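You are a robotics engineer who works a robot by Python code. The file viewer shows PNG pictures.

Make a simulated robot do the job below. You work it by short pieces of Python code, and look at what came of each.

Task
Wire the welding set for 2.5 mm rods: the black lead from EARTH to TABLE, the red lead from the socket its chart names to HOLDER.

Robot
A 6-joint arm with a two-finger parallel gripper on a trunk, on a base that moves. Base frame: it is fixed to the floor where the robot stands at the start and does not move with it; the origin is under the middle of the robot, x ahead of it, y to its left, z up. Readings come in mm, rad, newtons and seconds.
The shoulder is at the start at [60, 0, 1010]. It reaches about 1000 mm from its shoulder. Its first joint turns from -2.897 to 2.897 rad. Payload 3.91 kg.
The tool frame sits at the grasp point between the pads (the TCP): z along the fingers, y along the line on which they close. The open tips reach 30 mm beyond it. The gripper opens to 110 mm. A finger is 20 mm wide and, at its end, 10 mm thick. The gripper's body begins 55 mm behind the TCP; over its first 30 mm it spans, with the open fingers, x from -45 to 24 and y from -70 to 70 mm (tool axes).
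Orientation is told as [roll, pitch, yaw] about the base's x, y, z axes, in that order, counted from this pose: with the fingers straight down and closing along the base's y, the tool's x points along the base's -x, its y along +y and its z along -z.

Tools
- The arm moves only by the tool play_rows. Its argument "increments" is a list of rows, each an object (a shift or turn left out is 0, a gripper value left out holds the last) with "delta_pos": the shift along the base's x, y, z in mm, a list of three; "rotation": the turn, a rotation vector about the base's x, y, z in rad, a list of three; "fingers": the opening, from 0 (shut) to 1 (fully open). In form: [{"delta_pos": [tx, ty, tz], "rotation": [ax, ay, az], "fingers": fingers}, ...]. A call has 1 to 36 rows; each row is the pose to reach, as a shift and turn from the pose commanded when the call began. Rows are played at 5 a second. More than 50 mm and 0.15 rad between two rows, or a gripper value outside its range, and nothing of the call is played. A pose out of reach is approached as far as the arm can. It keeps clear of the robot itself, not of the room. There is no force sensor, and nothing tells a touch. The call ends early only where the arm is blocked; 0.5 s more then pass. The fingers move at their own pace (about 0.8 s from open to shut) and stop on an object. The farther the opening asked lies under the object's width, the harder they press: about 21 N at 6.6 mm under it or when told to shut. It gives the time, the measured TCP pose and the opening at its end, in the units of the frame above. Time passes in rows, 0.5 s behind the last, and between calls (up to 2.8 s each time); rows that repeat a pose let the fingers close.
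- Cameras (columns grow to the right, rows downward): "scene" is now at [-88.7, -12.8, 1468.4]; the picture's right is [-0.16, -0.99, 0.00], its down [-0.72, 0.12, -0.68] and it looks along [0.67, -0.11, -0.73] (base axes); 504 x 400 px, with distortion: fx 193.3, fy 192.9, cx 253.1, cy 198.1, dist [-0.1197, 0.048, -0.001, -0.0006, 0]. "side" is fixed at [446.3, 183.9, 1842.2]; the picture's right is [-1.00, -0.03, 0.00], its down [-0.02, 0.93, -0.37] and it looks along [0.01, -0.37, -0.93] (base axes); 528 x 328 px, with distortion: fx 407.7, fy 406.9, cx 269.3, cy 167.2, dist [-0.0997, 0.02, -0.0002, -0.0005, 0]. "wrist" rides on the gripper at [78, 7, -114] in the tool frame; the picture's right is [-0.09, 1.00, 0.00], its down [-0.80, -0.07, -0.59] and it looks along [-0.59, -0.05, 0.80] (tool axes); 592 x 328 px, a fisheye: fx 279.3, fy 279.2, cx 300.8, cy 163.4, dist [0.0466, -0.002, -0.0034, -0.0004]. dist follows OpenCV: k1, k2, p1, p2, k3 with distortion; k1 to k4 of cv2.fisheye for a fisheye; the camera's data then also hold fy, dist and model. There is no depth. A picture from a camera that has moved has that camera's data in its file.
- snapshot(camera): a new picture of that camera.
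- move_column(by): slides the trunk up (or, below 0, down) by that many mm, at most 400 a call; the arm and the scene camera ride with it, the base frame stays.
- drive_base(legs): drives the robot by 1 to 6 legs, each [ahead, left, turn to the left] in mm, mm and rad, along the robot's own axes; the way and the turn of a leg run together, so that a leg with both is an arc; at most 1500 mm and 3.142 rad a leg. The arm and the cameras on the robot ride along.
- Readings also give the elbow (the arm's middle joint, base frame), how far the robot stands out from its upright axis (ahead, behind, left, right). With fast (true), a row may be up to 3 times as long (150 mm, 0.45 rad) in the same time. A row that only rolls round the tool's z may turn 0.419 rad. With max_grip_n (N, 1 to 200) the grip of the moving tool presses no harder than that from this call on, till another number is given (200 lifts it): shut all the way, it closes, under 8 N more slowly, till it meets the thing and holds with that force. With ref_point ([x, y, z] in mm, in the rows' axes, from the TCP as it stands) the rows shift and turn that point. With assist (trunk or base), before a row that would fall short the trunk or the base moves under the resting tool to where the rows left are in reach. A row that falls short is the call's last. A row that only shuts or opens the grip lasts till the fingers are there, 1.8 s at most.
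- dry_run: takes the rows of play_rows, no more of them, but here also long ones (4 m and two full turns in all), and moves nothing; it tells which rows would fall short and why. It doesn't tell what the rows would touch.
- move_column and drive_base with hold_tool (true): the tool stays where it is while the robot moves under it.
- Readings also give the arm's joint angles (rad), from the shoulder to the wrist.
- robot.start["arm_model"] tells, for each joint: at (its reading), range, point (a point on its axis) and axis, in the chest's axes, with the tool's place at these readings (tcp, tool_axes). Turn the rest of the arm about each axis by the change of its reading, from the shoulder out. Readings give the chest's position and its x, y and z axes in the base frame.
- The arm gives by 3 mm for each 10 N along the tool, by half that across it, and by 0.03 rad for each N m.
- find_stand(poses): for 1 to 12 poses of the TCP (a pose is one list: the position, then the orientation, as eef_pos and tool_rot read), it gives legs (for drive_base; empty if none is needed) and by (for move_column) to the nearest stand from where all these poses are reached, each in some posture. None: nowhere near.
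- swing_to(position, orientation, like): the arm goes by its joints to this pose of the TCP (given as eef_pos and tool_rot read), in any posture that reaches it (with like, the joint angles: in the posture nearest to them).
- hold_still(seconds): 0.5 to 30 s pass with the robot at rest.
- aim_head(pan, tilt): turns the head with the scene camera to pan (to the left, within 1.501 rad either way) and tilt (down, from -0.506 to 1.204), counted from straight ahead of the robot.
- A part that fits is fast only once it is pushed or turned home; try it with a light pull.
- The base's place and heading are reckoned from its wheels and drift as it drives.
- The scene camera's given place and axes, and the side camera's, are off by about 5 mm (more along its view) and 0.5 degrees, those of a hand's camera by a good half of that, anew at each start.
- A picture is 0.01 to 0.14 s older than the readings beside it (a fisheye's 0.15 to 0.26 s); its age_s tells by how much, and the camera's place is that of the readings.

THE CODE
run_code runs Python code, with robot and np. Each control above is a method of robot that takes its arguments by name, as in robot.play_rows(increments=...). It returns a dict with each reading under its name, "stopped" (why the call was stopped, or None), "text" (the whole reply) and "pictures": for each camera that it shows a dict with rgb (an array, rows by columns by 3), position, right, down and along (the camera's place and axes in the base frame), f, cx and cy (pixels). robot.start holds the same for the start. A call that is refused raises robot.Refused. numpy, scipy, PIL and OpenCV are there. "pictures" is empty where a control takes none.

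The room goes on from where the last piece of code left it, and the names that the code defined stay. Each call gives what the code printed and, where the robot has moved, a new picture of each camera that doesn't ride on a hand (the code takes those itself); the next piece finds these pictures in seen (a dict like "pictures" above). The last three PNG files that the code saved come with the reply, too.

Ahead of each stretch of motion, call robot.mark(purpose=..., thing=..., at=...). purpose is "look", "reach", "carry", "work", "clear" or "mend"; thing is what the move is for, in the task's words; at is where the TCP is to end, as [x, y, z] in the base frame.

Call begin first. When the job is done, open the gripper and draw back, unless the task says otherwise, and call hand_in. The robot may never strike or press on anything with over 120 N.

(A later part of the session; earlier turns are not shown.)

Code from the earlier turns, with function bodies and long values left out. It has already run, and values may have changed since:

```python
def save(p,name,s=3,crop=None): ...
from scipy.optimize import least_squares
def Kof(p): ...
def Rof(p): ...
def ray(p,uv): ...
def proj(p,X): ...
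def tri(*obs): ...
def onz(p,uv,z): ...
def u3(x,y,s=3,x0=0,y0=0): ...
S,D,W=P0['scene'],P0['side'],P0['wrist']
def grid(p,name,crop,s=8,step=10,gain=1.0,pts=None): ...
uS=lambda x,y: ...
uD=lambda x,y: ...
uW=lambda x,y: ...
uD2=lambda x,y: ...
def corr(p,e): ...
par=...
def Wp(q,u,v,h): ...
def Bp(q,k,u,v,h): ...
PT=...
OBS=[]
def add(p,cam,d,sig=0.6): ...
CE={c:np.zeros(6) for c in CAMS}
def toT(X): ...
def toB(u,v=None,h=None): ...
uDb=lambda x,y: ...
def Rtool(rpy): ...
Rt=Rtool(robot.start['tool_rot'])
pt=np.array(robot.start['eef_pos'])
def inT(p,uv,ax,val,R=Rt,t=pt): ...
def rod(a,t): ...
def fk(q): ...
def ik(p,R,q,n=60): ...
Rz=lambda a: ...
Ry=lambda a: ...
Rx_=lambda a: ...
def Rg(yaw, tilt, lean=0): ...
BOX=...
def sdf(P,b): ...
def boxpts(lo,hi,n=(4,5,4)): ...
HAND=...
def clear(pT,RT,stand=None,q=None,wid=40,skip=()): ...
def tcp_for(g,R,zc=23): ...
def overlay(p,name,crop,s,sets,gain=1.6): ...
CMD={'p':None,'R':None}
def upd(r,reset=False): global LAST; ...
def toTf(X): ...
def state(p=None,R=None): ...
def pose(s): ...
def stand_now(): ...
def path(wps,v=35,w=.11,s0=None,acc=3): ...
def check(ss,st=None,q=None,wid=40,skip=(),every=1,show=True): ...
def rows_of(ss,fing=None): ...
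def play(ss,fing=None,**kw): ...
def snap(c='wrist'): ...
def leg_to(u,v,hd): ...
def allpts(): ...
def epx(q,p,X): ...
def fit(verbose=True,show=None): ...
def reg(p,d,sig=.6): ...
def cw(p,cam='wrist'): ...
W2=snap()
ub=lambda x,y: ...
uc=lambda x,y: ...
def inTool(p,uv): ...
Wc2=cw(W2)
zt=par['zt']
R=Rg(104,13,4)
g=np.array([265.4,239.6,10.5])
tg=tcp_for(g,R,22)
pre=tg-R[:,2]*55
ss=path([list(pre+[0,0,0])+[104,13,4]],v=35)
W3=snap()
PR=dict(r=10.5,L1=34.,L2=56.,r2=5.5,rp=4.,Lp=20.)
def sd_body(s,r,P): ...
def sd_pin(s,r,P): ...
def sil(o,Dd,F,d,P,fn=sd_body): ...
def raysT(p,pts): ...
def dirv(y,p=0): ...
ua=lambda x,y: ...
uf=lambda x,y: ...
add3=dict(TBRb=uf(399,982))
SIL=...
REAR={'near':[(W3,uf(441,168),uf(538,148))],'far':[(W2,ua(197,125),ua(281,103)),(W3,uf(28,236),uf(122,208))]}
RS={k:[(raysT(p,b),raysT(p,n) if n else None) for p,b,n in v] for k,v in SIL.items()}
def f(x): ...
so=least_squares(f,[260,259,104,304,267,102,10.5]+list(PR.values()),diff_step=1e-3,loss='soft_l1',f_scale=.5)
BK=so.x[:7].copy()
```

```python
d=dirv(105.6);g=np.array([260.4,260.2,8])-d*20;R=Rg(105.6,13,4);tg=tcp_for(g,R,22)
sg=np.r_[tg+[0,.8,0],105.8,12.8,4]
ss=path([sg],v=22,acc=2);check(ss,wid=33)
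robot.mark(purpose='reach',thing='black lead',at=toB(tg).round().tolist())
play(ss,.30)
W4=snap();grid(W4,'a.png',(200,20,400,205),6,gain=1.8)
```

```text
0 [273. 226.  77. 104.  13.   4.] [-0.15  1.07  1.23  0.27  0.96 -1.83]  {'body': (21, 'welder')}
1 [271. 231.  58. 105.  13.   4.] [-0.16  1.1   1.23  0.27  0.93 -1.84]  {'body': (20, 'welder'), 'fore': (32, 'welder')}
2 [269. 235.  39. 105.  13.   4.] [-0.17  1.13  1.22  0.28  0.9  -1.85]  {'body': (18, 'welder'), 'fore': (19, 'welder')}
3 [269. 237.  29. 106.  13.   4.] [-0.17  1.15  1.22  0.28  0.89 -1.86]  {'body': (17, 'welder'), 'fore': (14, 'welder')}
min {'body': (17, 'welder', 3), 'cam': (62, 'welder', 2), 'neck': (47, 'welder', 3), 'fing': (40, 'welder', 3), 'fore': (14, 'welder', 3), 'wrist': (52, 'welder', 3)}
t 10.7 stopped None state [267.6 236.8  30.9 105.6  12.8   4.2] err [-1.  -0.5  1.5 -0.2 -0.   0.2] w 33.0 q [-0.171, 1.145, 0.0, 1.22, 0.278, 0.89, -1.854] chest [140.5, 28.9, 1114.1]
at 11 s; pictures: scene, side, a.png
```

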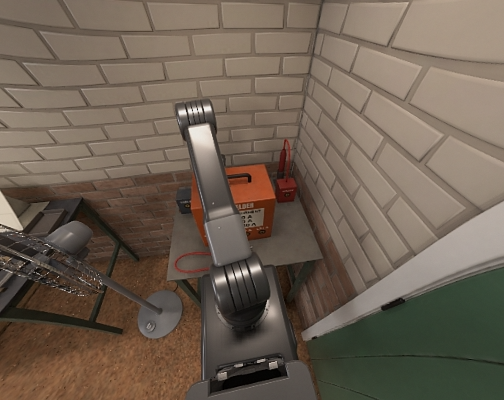

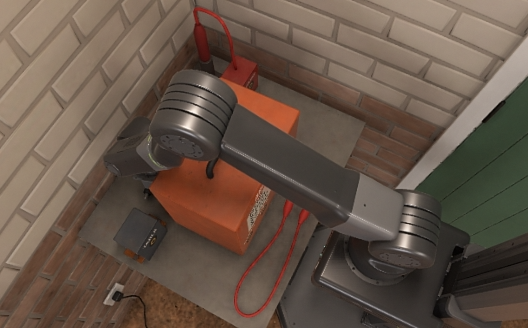

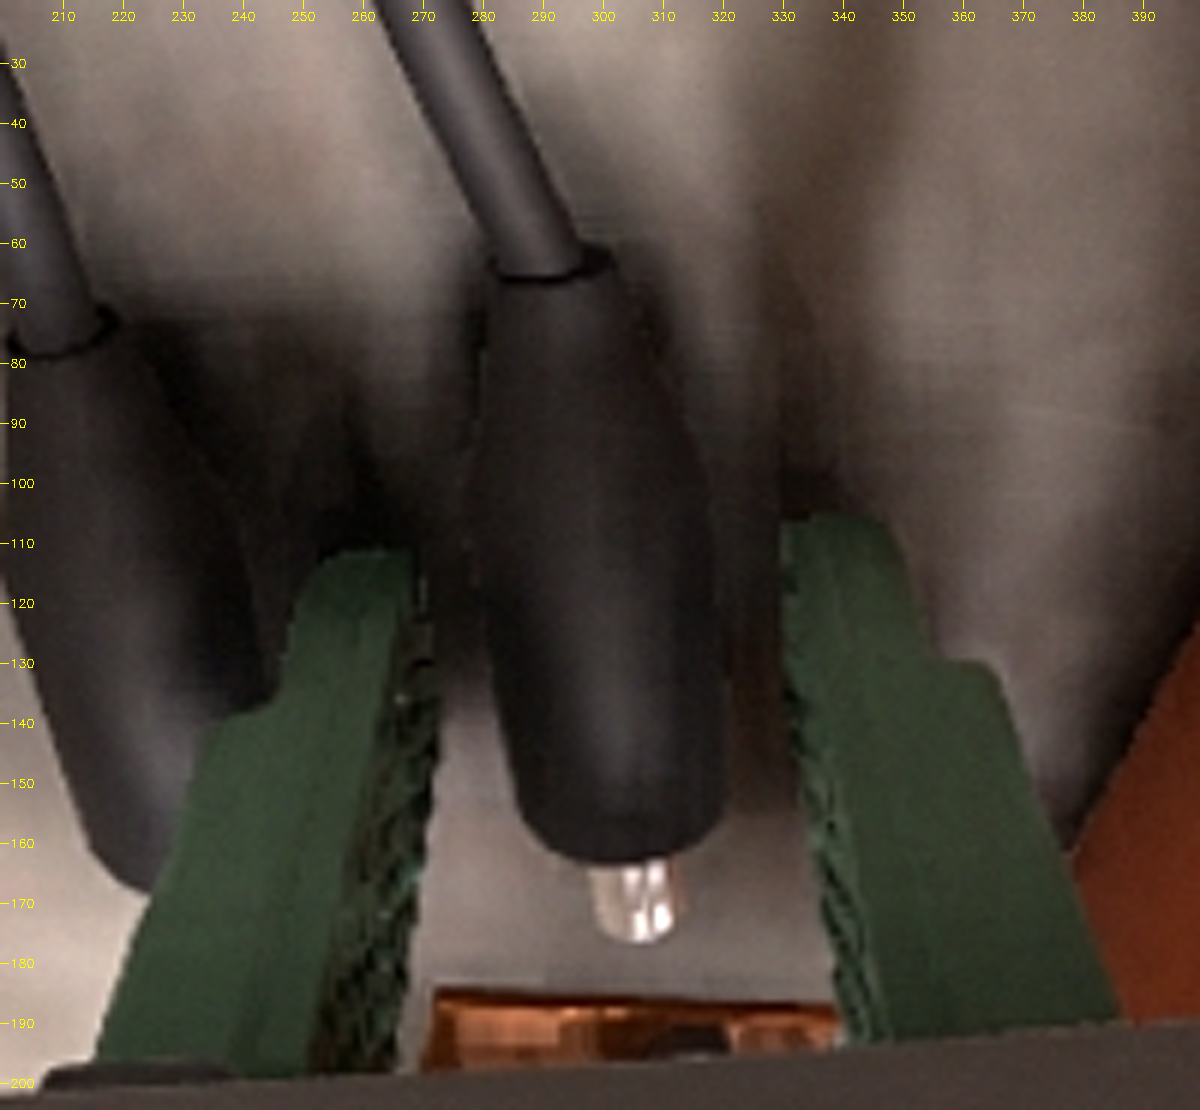

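```python
ug=lambda x,y:u3(x,y,6,200,20)
SIL['near'].append((W4,[ug(*a) for a in [(487,300),(478,420),(472,520),(487,640),(503,730),(521,815),(560,856),(610,866),(690,852),(725,805),(726,700),(718,600),(708,480),(665,380)]],[ug(*a) for a in [(590,880),(598,920),(640,944),(677,915),(675,875)]]))
SIL['far'].append((W4,[ug(*a) for a in [(10,595),(42,700),(70,790),(92,850),(135,890),(262,660),(245,580),(222,510)]],[]))
REAR['near'].append((W4,ug(490,270),ug(613,257)));REAR['far'].append((W4,ug(8,345),ug(120,318)))
RS={k:[(raysT(p,b),raysT(p,n) if n else None) for p,b,n in v] for k,v in SIL.items()}
so=least_squares(f,np.r_[BK,list(PR.values())],diff_step=1e-3,loss='soft_l1',f_scale=.5);print(so.x.round(1),np.sqrt(np.mean(so.fun**2)),np.sqrt(np.diag(np.linalg.inv(so.jac.T@so.jac))).round(1)*.4)
PR.update(zip(PR,so.x[7:]));BK=so.x[:7].copy()
s=state();Rn=Rg(*s[3:]);F=np.array([BK[0],BK[1],BK[6]]);d=dirv(BK[2])
print('front in tool',(Rn.T@(F-s[:3])).round(1),'20 back',(Rn.T@(F-20*d-s[:3])).round(1))
```

```text
[260.8 258.2 105.9 303.3 268.4 101.6  11.4  10.6  36.6  59.2   4.5   4.6  18.3] 0.515108111890997 [0.2  0.6  0.24 0.2  0.48 0.32 0.76 0.12 0.88 0.44 0.28 0.28 0.76]
front in tool [-17.5  -0.7  23.9] 20 back [ 2.  -0.8 19.5]
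at 11 s; pictures: none, as the robot has not moved
```

```python
sc=state(CMD['p'],CMD['R'])
play([sc],0.0)
W5=snap();grid(W5,'a.png',(220,20,390,205),6,gain=1.8)
def tcp_plug(Ft,yaw,tilt,lean,FT): return np.r_[np.array(Ft,float)-Rg(yaw,tilt,lean)@FT,yaw,tilt,lean]
FT=np.array([-17.5,0,23.9])
sT=toTf(PT['sT'](par));print(sT)
pre=tcp_plug(sT+[-48,0,0],0,13,-10,FT);print(pre)
ss=path([[272,240,110,105,13,4],[272,300,175,95,13,0],[235,375,185,60,13,-5],[165,392,150,20,13,-9],pre],v=35,w=.11)
check(ss,wid=21,every=1);print(len(ss))
```

```text
t 11.5 stopped None state [269.1 237.2  31.4 105.5  12.7   3.8] err [ 0.5 -0.2  2.  -0.3 -0.1 -0.2] w 21.0 q [-0.173, 1.145, 0.0, 1.222, 0.278, 0.883, -1.854] chest [140.5, 28.9, 1113.9]
[203.89131223 372.1949598   58.14613531]
[133.4635059  375.55519114  77.20295425   0.          13.         -10.        ]
0 [269. 237.  41. 106.  13.   4.] [-0.17  1.13  1.22  0.28  0.9  -1.85]  {'body': (17, 'welder'), 'fore': (20, 'welder')}
1 [270. 238.  63. 106.  13.   4.] [-0.17  1.09  1.23  0.27  0.94 -1.84]  {'body': (19, 'welder'), 'fore': (34, 'welder')}
2 [272. 239.  96. 105.  13.   4.] [-0.18  1.03  1.23  0.26  0.99 -1.81]  {'body': (20, 'welder')}
3 [272. 247. 129. 104.  13.   4.] [-0.19  0.97  1.24  0.26  1.02 -1.77]  {'body': (20, 'welder')}
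4 [272. 269. 154. 101.  13.   2.] [-0.22  0.92  1.25  0.27  1.02 -1.68]  {'body': (18, 'welder')}
5 [272. 295. 173.  96.  13.   0.] [-0.27  0.88  1.27  0.27  0.98 -1.56]  {'body': (17, 'welder')}
6 [270. 316. 178.  90.  13.  -1.] [-0.31  0.86  1.29  0.27  0.92 -1.42]  {'body': (14, 'welder')}
7 [265. 333. 181.  84.  13.  -2.] [-0.35  0.84  1.33  0.25  0.86 -1.28]  {'body': (4, 'welder'), 'cam': (24, 'welder')}
8 [259. 348. 183.  78.  13.  -3.] [-0.39  0.82  1.36  0.22  0.8  -1.13]  {'body': (18, 'welder'), 'cam': (5, 'welder'), 'neck': (33, 'welder')}
9 [251. 359. 184.  72.  13.  -4.] [-0.43  0.8   1.4   0.19  0.75 -0.97]  {'body': (31, 'welder'), 'cam': (-13, 'welder'), 'neck': (32, 'welder')}
10 [243. 369. 185.  66.  13.  -4.] [-0.46  0.79  1.44  0.14  0.7  -0.8 ]  {'cam': (-13, 'welder'), 'neck': (34, 'welder')}
11 [235. 375. 185.  60.  13.  -5.] [-0.49  0.78  1.48  0.08  0.65 -0.63]  {'cam': (-12, 'welder')}
12 [227. 379. 184.  54.  13.  -6.] [-0.52  0.77  1.52  0.01  0.61 -0.44]  {'cam': (-11, 'welder')}
13 [217. 383. 181.  48.  13.  -6.] [-0.56  0.76  1.57 -0.07  0.57 -0.25]  {'body': (34, 'welder'), 'cam': (-9, 'welder')}
14 [206. 386. 177.  42.  13.  -7.] [-0.59  0.76  1.61 -0.16  0.54 -0.04]  {'body': (25, 'welder'), 'cam': (3, 'welder')}
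15 [194. 389. 171.  36.  13.  -8.] [-0.62  0.76  1.65 -0.26  0.52  0.18]  {'body': (27, 'welder'), 'cam': (16, 'welder'), 'fing': (34, 'TABLE')}
16 [183. 391. 164.  30.  13.  -8.] [-0.64  0.76  1.69 -0.35  0.5   0.39]  {'body': (31, 'welder'), 'cam': (29, 'welder'), 'fing': (30, 'TABLE')}
17 [172. 392. 156.  24.  13.  -9.] [-0.67  0.77  1.72 -0.43  0.5   0.59]  {'body': (33, 'welder'), 'fing': (25, 'TABLE')}
18 [162. 392. 147.  18.  13.  -9.] [-0.69  0.79  1.75 -0.49  0.5   0.78]  {'fing': (24, 'TABLE')}
19 [152. 389. 129.  12.  13.  -9.] [-0.7   0.82  1.78 -0.56  0.48  0.96]  {'fing': (31, 'TABLE')}
20 [143. 383. 105.   6.  13. -10.] [-0.71  0.87  1.8  -0.65  0.45  1.16]  {'body': (32, 'welder')}
21 [137. 378.  86.   2.  13. -10.] [-0.7   0.91  1.82 -0.71  0.43  1.3 ]  {'body': (30, 'welder')}
22 [133. 376.  77.  -0.  13. -10.] [-0.7   0.93  1.83 -0.74  0.42  1.37]  {'body': (29, 'welder')}
min {'body': (4, 'welder', 7), 'cam': (-13, 'welder', 9), 'neck': (32, 'welder', 9), 'fing': (24, 'TABLE', 18), 'fore': (20, 'welder', 0), 'wrist': (53, 'welder', 0)}
23
at 12 s; pictures: scene, side, a.png
```

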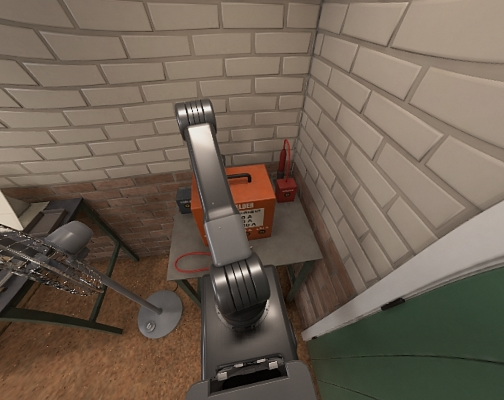

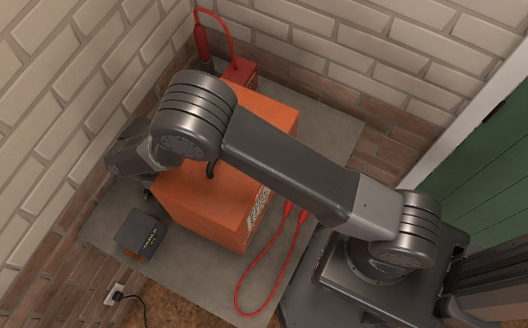

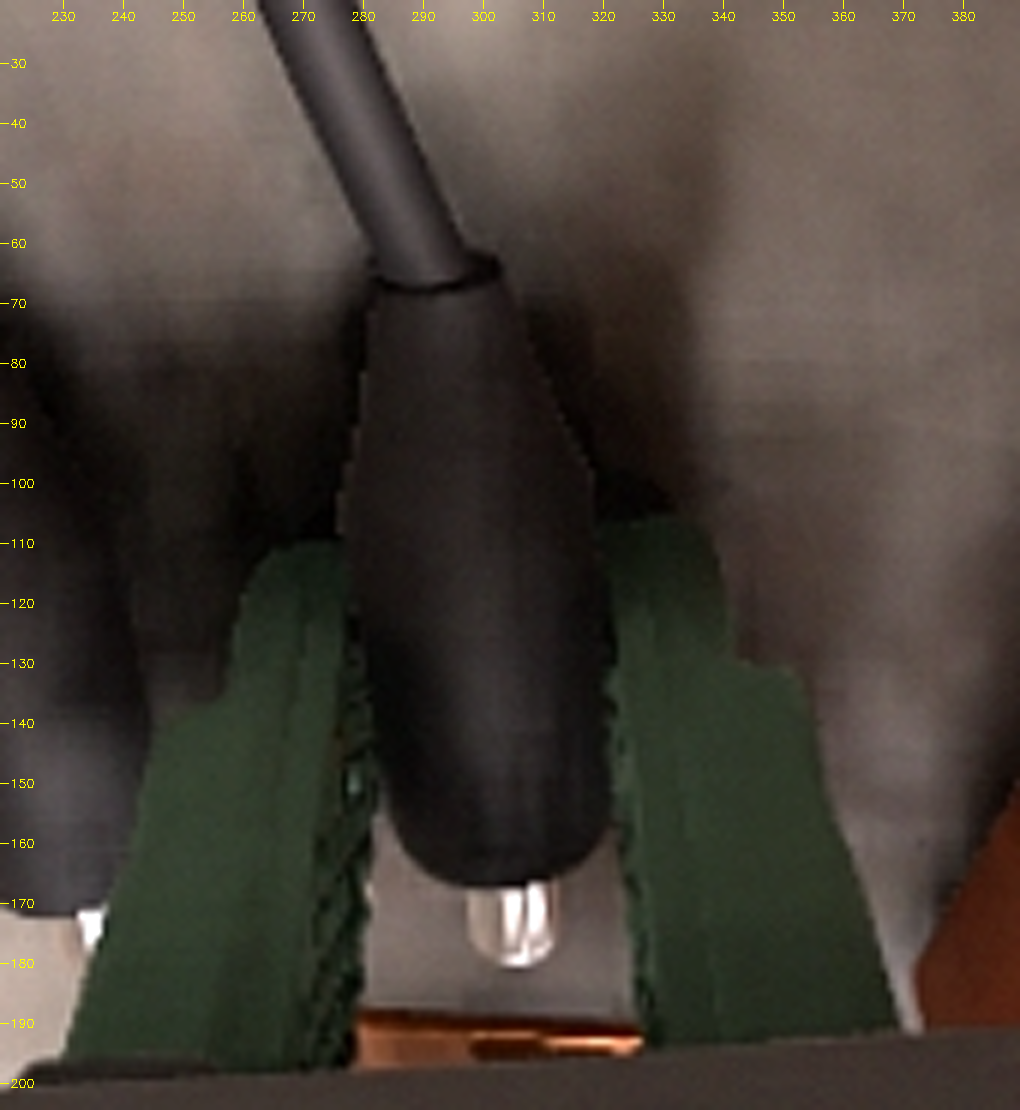

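```python
def simcam(s,ref=None):
    ref=ref or W5;p,R=pose(np.array(s,float));c=cw(ref);q=dict(c);M=R@ref['Rt'].T
    q['position']=p+M@(c['position']-ref['tcp'])
    for k in('right','down','along'): q[k]=M@c[k]
    return q
look=[128,418,128,10,13,-8]
print(proj(simcam(look),PT['sT'](par)),proj(simcam(tcp_plug(sT+[-25,0,0],0,13,-10,FT)),PT['sT'](par)))
ss=path([[275,240,115,105,13,4],[286,315,205,98,13,1],[255,405,218,62,13,-4],[175,425,175,25,13,-7],look],v=38,w=.115)
check(ss,wid=21,every=2);print(len(ss));print(robot.dry_run(increments=rows_of(ss))['text'])
```

```text
[249.16929691 141.42201585] [304.61876112 176.89169909]
0 [269. 237.  42. 106.  13.   4.] [-0.17  1.13  1.22  0.28  0.9  -1.85]  {'body': (18, 'welder'), 'fore': (21, 'welder')}
2 [274. 239. 105. 105.  13.   4.] [-0.18  1.02  1.22  0.26  1.01 -1.81]  {'body': (22, 'welder')}
4 [282. 271. 171. 103.  13.   3.] [-0.22  0.92  1.2   0.26  1.09 -1.69]  {'body': (29, 'welder')}
6 [285. 331. 208.  95.  13.   0.] [-0.32  0.86  1.19  0.25  1.06 -1.45]  {'body': (33, 'welder')}
8 [276. 371. 215.  82.  13.  -2.] [-0.41  0.82  1.25  0.22  0.94 -1.14]  {}
10 [263. 397. 218.  69.  13.  -3.] [-0.48  0.79  1.31  0.14  0.84 -0.81]  {'cam': (21, 'welder')}
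12 [246. 410. 216.  56.  13.  -5.] [-0.55  0.76  1.39  0.03  0.75 -0.46]  {'cam': (24, 'welder')}
14 [220. 420. 204.  43.  13.  -6.] [-0.62  0.75  1.49 -0.11  0.66 -0.06]  {}
16 [187. 425. 183.  30.  13.  -7.] [-0.69  0.76  1.6  -0.27  0.59  0.37]  {}
18 [150. 422. 152.  17.  13.  -8.] [-0.75  0.79  1.72 -0.44  0.53  0.81]  {}
20 [128. 418. 128.  10.  13.  -8.] [-0.78  0.82  1.78 -0.53  0.49  1.05]  {}
min {'body': (18, 'welder', 0), 'cam': (21, 'welder', 10), 'neck': (48, 'welder', 0), 'fing': (37, 'TABLE', 18), 'fore': (21, 'welder', 0), 'wrist': (53, 'welder', 0)}
21
every row is in reach
at 12 s; pictures: scene, side
```

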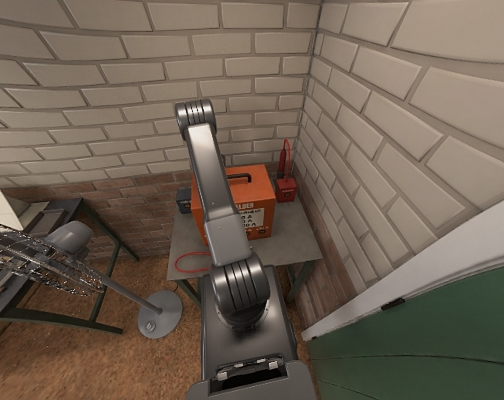

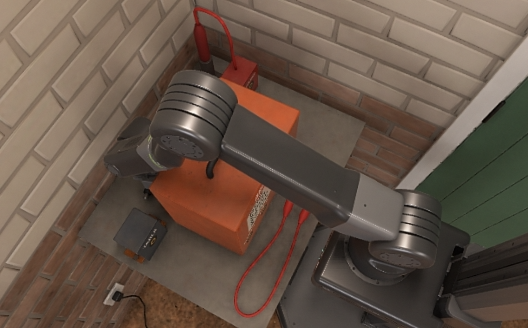

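```python
look=[138,418,142,14,13,-8]
print(proj(simcam(look),PT['sT'](par)))
ss=path([[275,240,115,105,13,4],[288,318,208,98,13,1],[258,410,226,62,13,-4],[185,426,185,28,13,-7],look],v=38,w=.115)
check(ss,wid=21,show=False)
robot.mark(purpose='carry',thing='black lead to TABLE',at=toB(tcp_plug(sT,0,13,-10,FT)[:3]).round().tolist())
play(ss)
W6=snap();grid(W6,'w.png',(0,0,592,328),3,step=20,gain=1.3,pts=proj(cw(W6),allpts()))
grid(W6,'a.png',(170,40,370,205),7,gain=1.6)
```

```text
[247.33202953 118.7916121 ]
min {'body': (18, 'welder', 0), 'cam': (29, 'welder', 10), 'neck': (48, 'welder', 0), 'fing': (38, 'TABLE', 18), 'fore': (20, 'welder', 0), 'wrist': (53, 'welder', 0)}
t 16.3 stopped None state [136.7 416.9 142.6  14.   13.   -7.8] err [-1.3 -1.1  0.6 -0.   0.   0.2] w 21.0 q [-0.759, 0.789, 0.0, 1.765, -0.492, 0.501, 0.92] chest [140.5, 30.8, 1115.1]
at 17 s; pictures: scene, side, w.png, a.png
```

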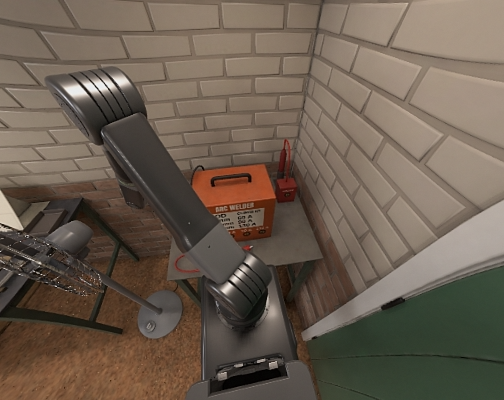

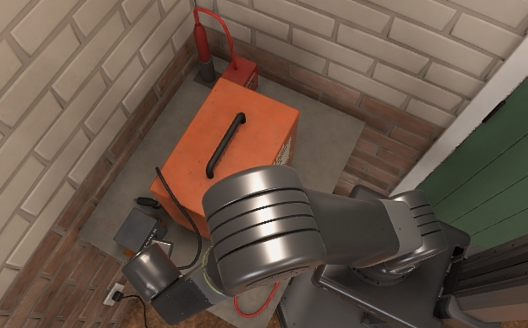

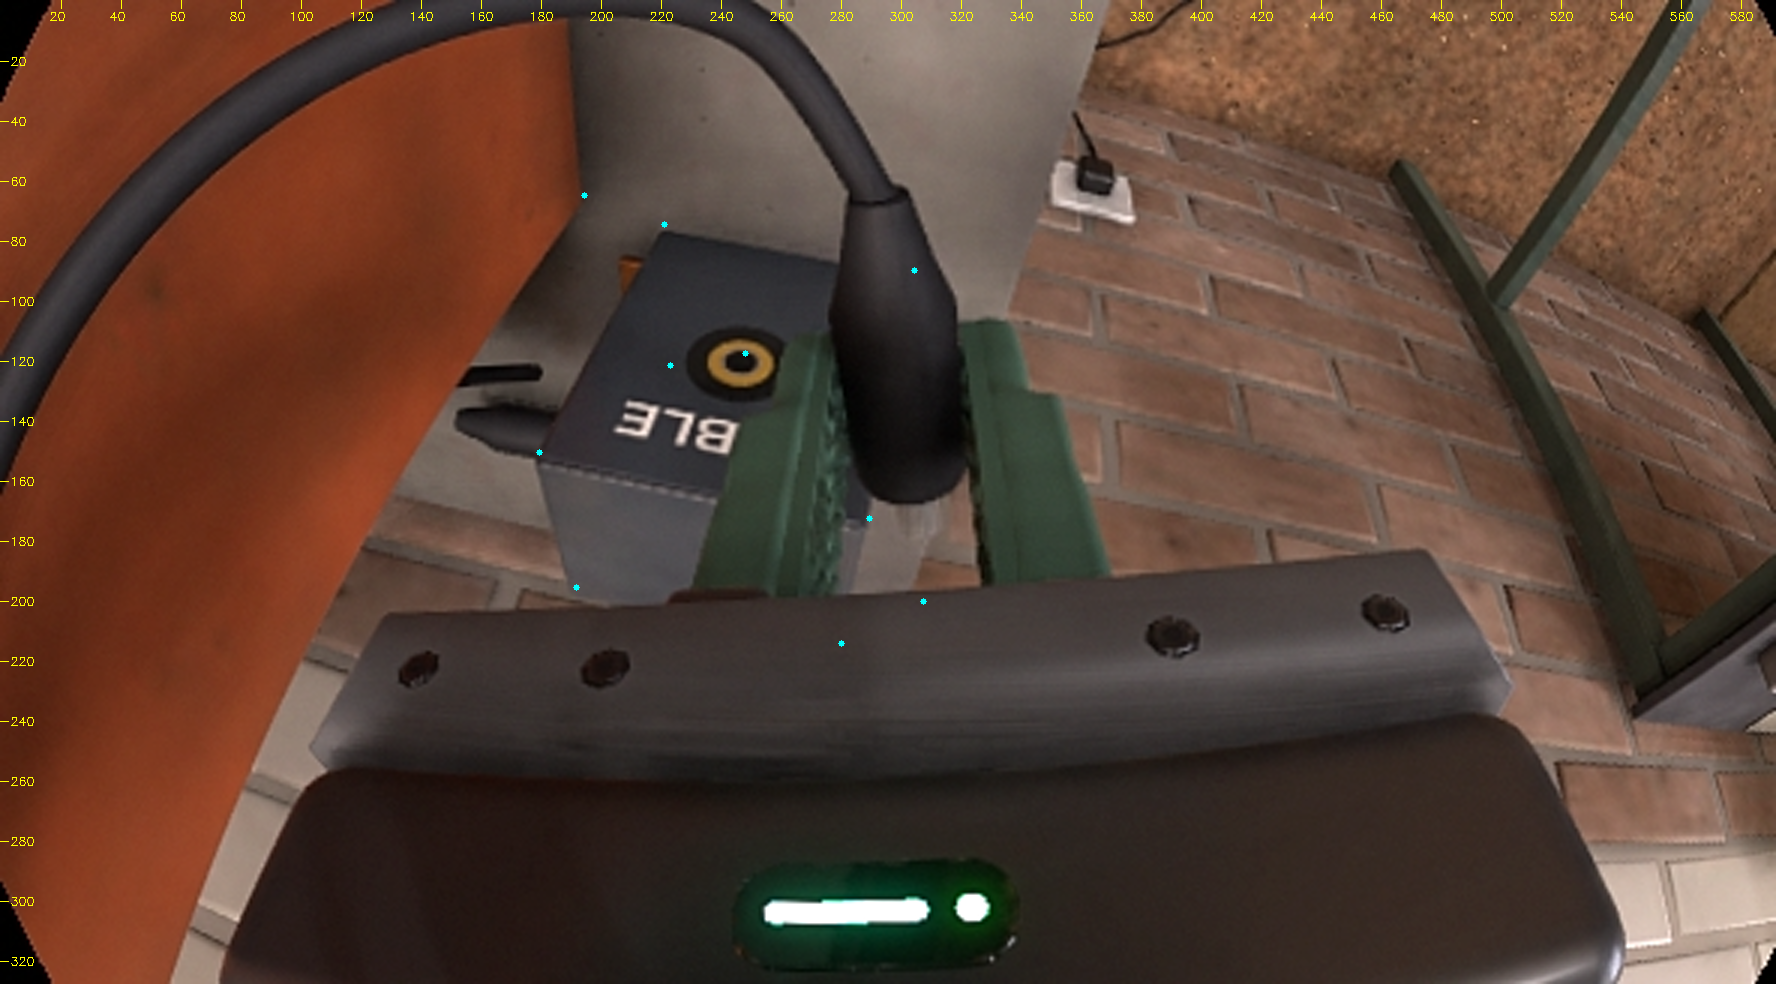

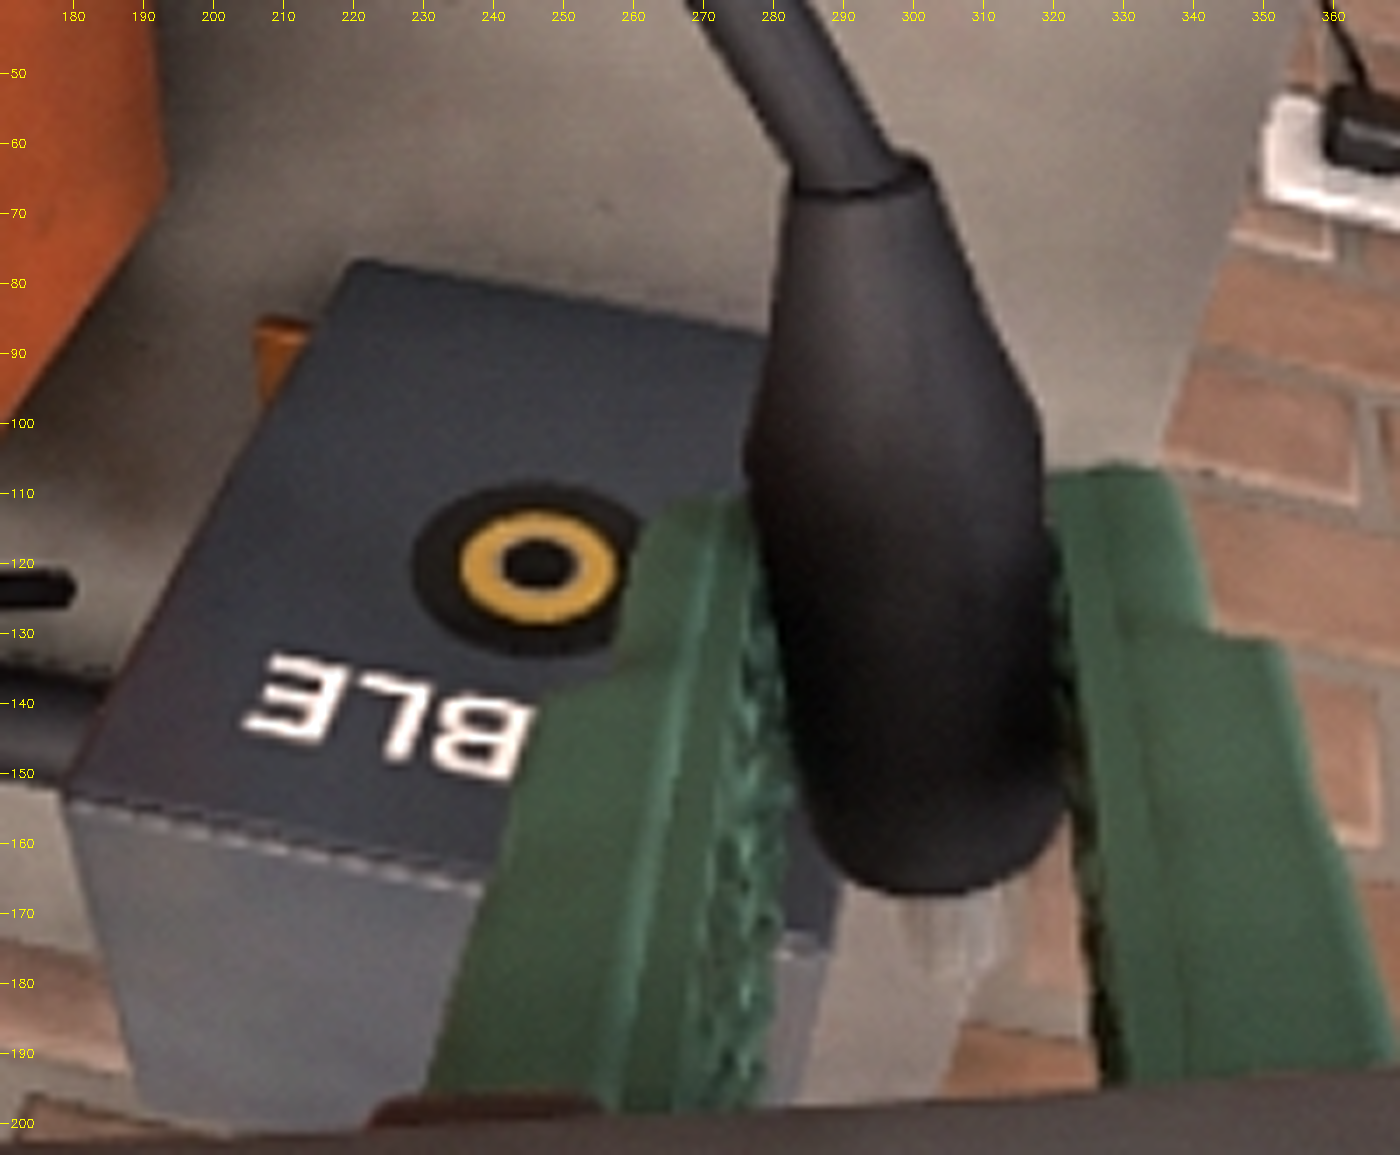

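```python
D6=seen['side'];S6=seen['scene']
grid(D6,'a.png',(100,140,240,310),7,gain=1.5)
grid(W6,'b.png',(100,80,220,200),9,gain=1.8)
grid(S6,'c.png',(150,130,290,240),9,gain=1.5)
```

```text
at 17 s; pictures: a.png, b.png, c.png
```

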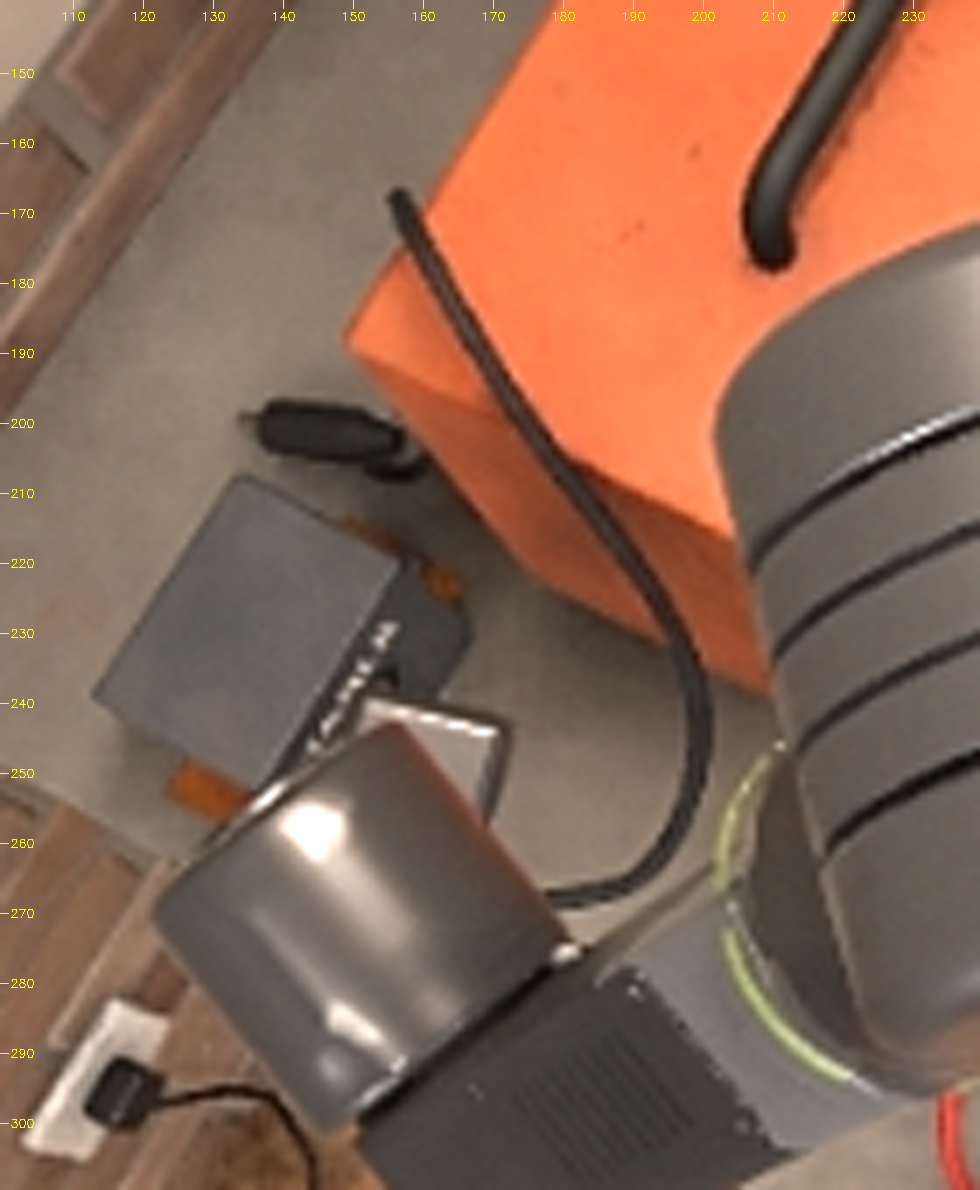

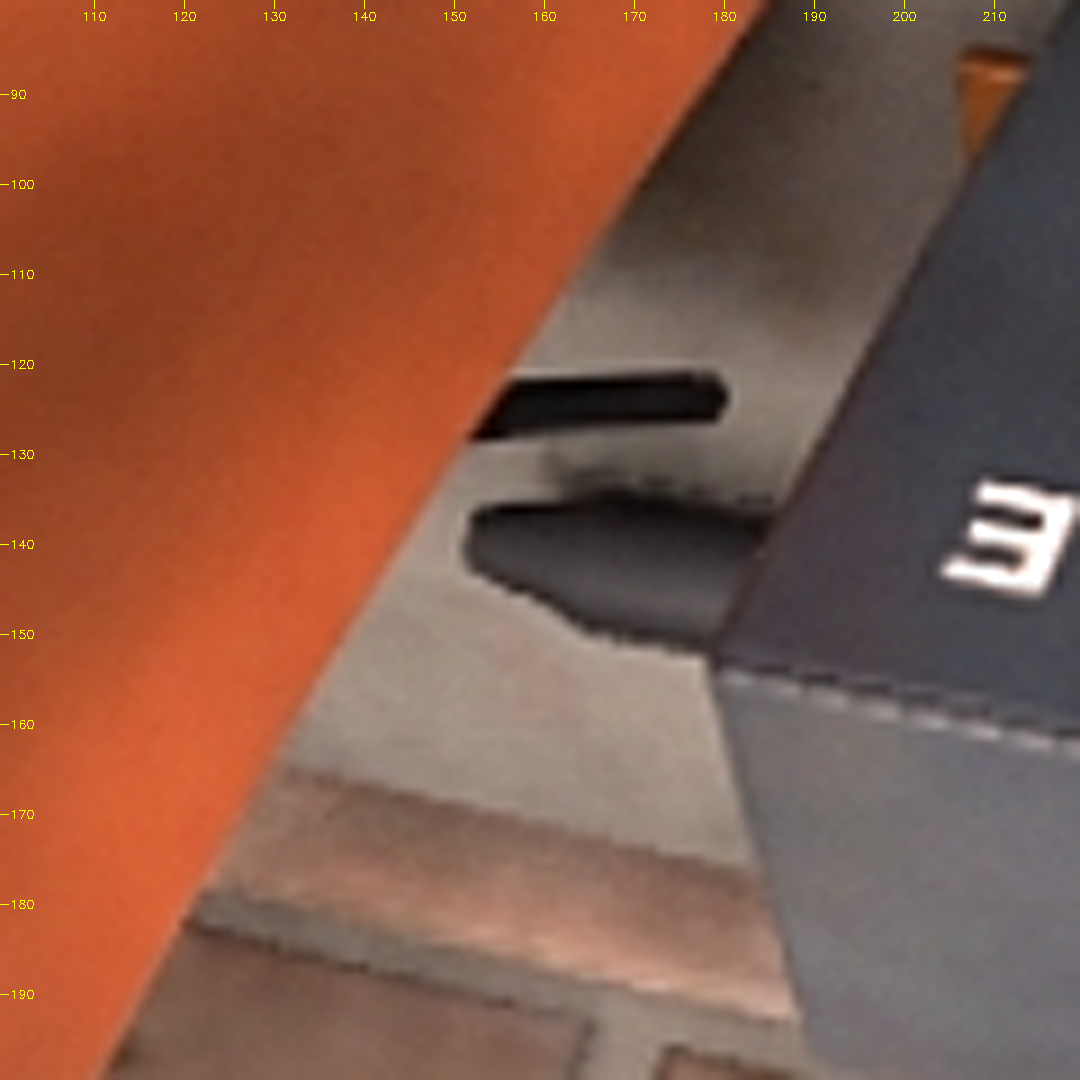

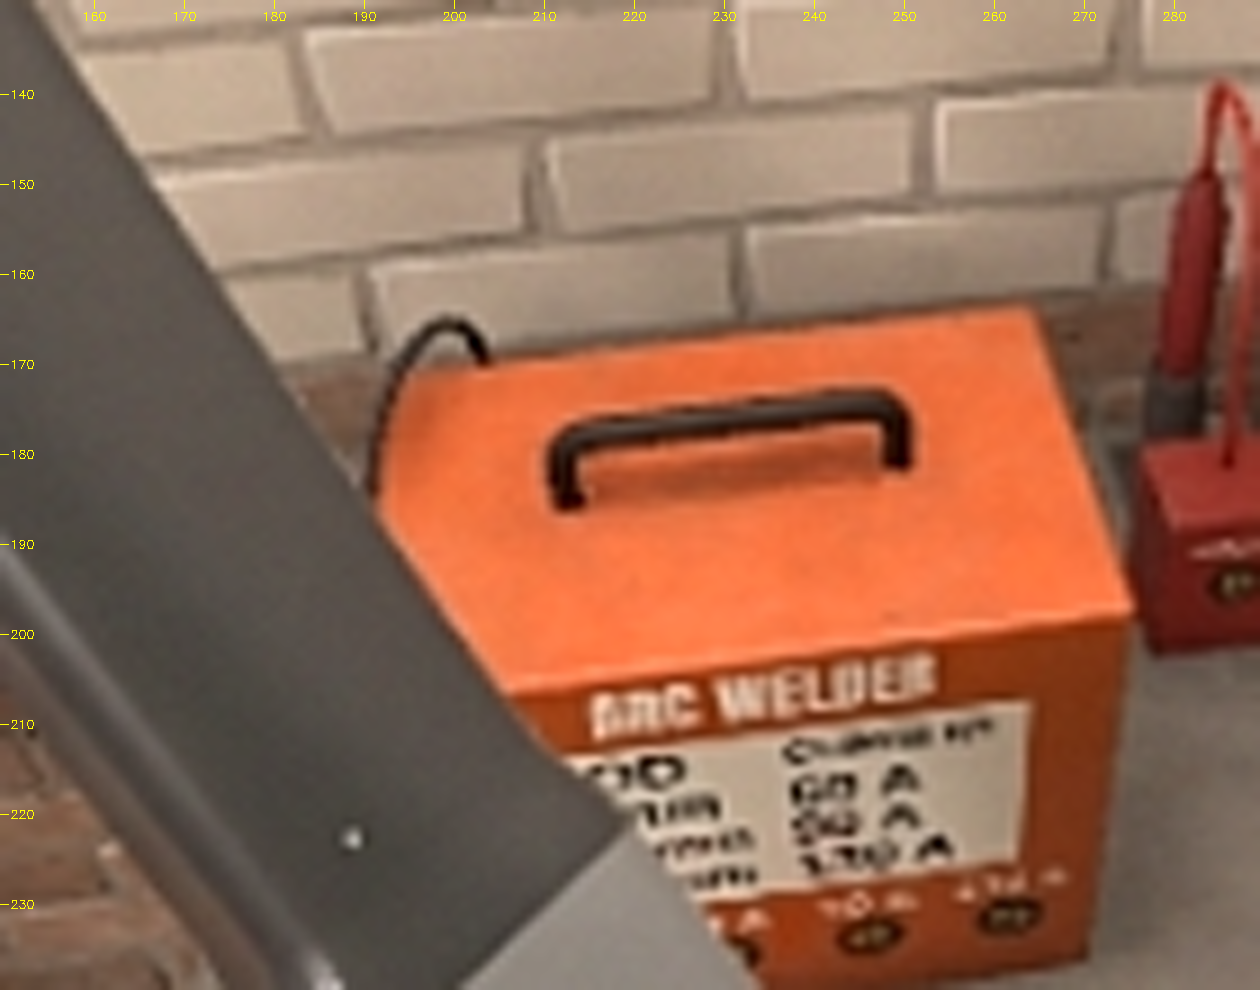

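```python
def sideT():
    # side camera expressed in the present reckoned frame
    c=corr(D,CE['side']);cc=np.array([140.,30,0]);M=Rz(-par['e0t']);q=dict(c)
    q['position']=M@(c['position']-cc-np.array([par['e0x'],par['e0y'],0]))+cc
    for k in('right','down','along'): q[k]=M@c[k]
    return q
Ds=sideT();uda=lambda x,y:u3(x,y,7,100,140);uwb=lambda x,y:u3(x,y,9,100,80);usc=lambda x,y:u3(x,y,9,150,130)
for n,ob in dict(rear=[(Ds,uda(403,438)),(cw(W6),uwb(465,540))],end=[(Ds,uda(366,470)),(cw(W6),uwb(728,397))],apex=[(Ds,uda(398,192)),(corr(S6,CE['scene']),usc(455,322))]).items():
    X,e=tri(*ob);print(n,toT(X),e)
print('tip',toT(onz(Ds,uda(240,417),par['zt']+11)),toT(onz(Ds,uda(403,438),par['zt']+11)))
W6b=snap();D6b=snap('side')
grid(W6b,'b.png',(100,80,220,200),9,gain=1.8)
grid(D6b,'a.png',(120,155,190,225),14,gain=2)
```

```text
rear [235.6 284.   80.8] [4.1, 4.1]
end [259.5 292.   32.3] [5.5, 5.5]
apex [195.8 257.9 294.3] [0.3, 0.3]
tip [325.9 297.7  11. ] [265.5 276.5  11. ]
at 17 s; pictures: b.png, a.png
```

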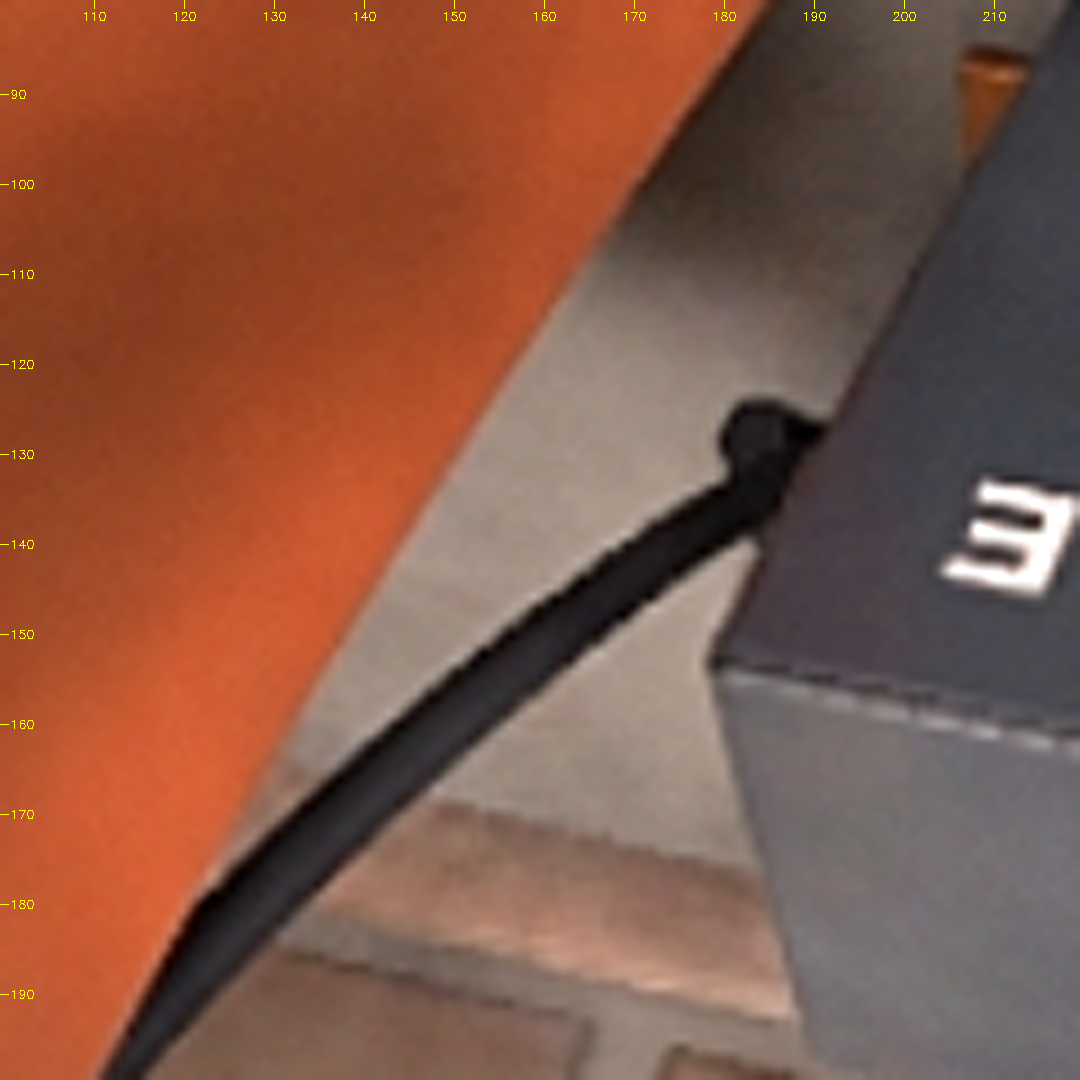

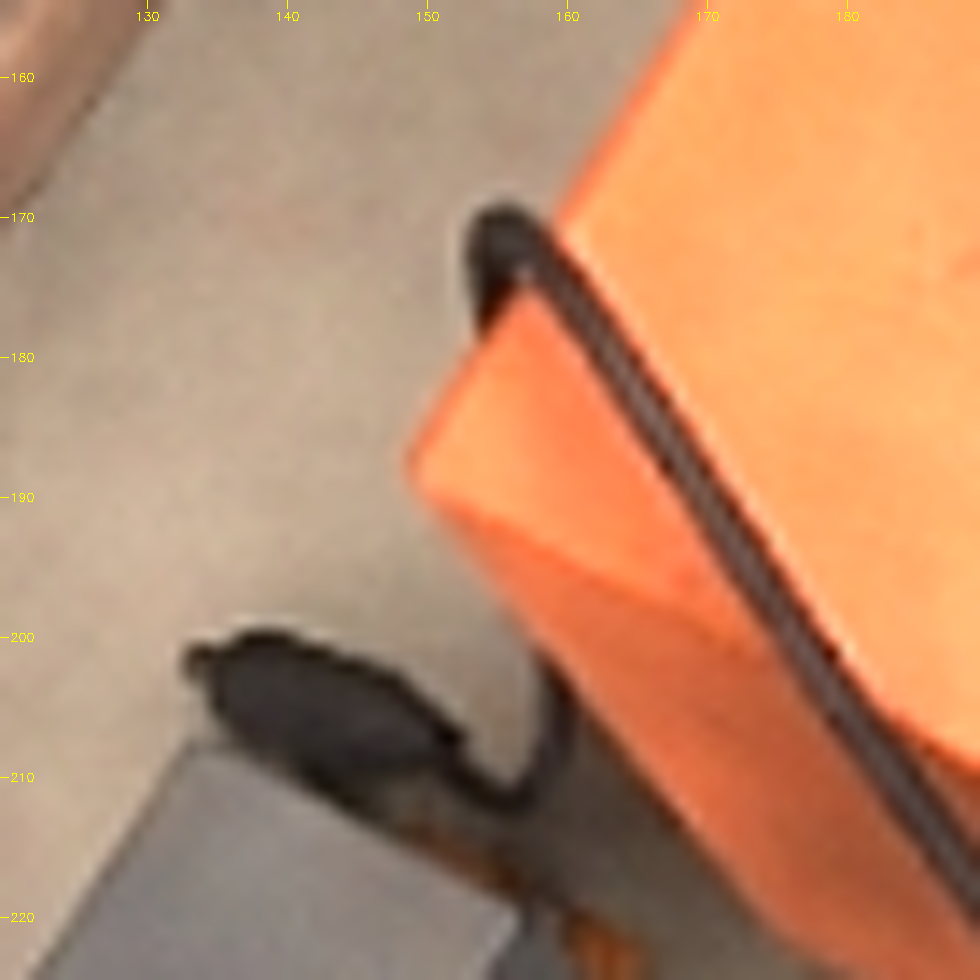

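```python
ims=[]
for i in range(3):
    r=robot.snapshot(camera='side');print(r.get('time'));ims.append(r['pictures']['side']['rgb'][150:290,110:220])
save(np.clip(np.hstack(ims)*1.5,0,255).astype(np.uint8),'a.png',5)
W6c=snap();grid(W6c,'w.png',(0,0,400,328),3,step=20,gain=1.3)
S6c=snap('scene');grid(S6c,'c.png',(150,130,290,240),7,gain=1.5)
```

```text
None
None
None
at 17 s; pictures: a.png, w.png, c.png
```

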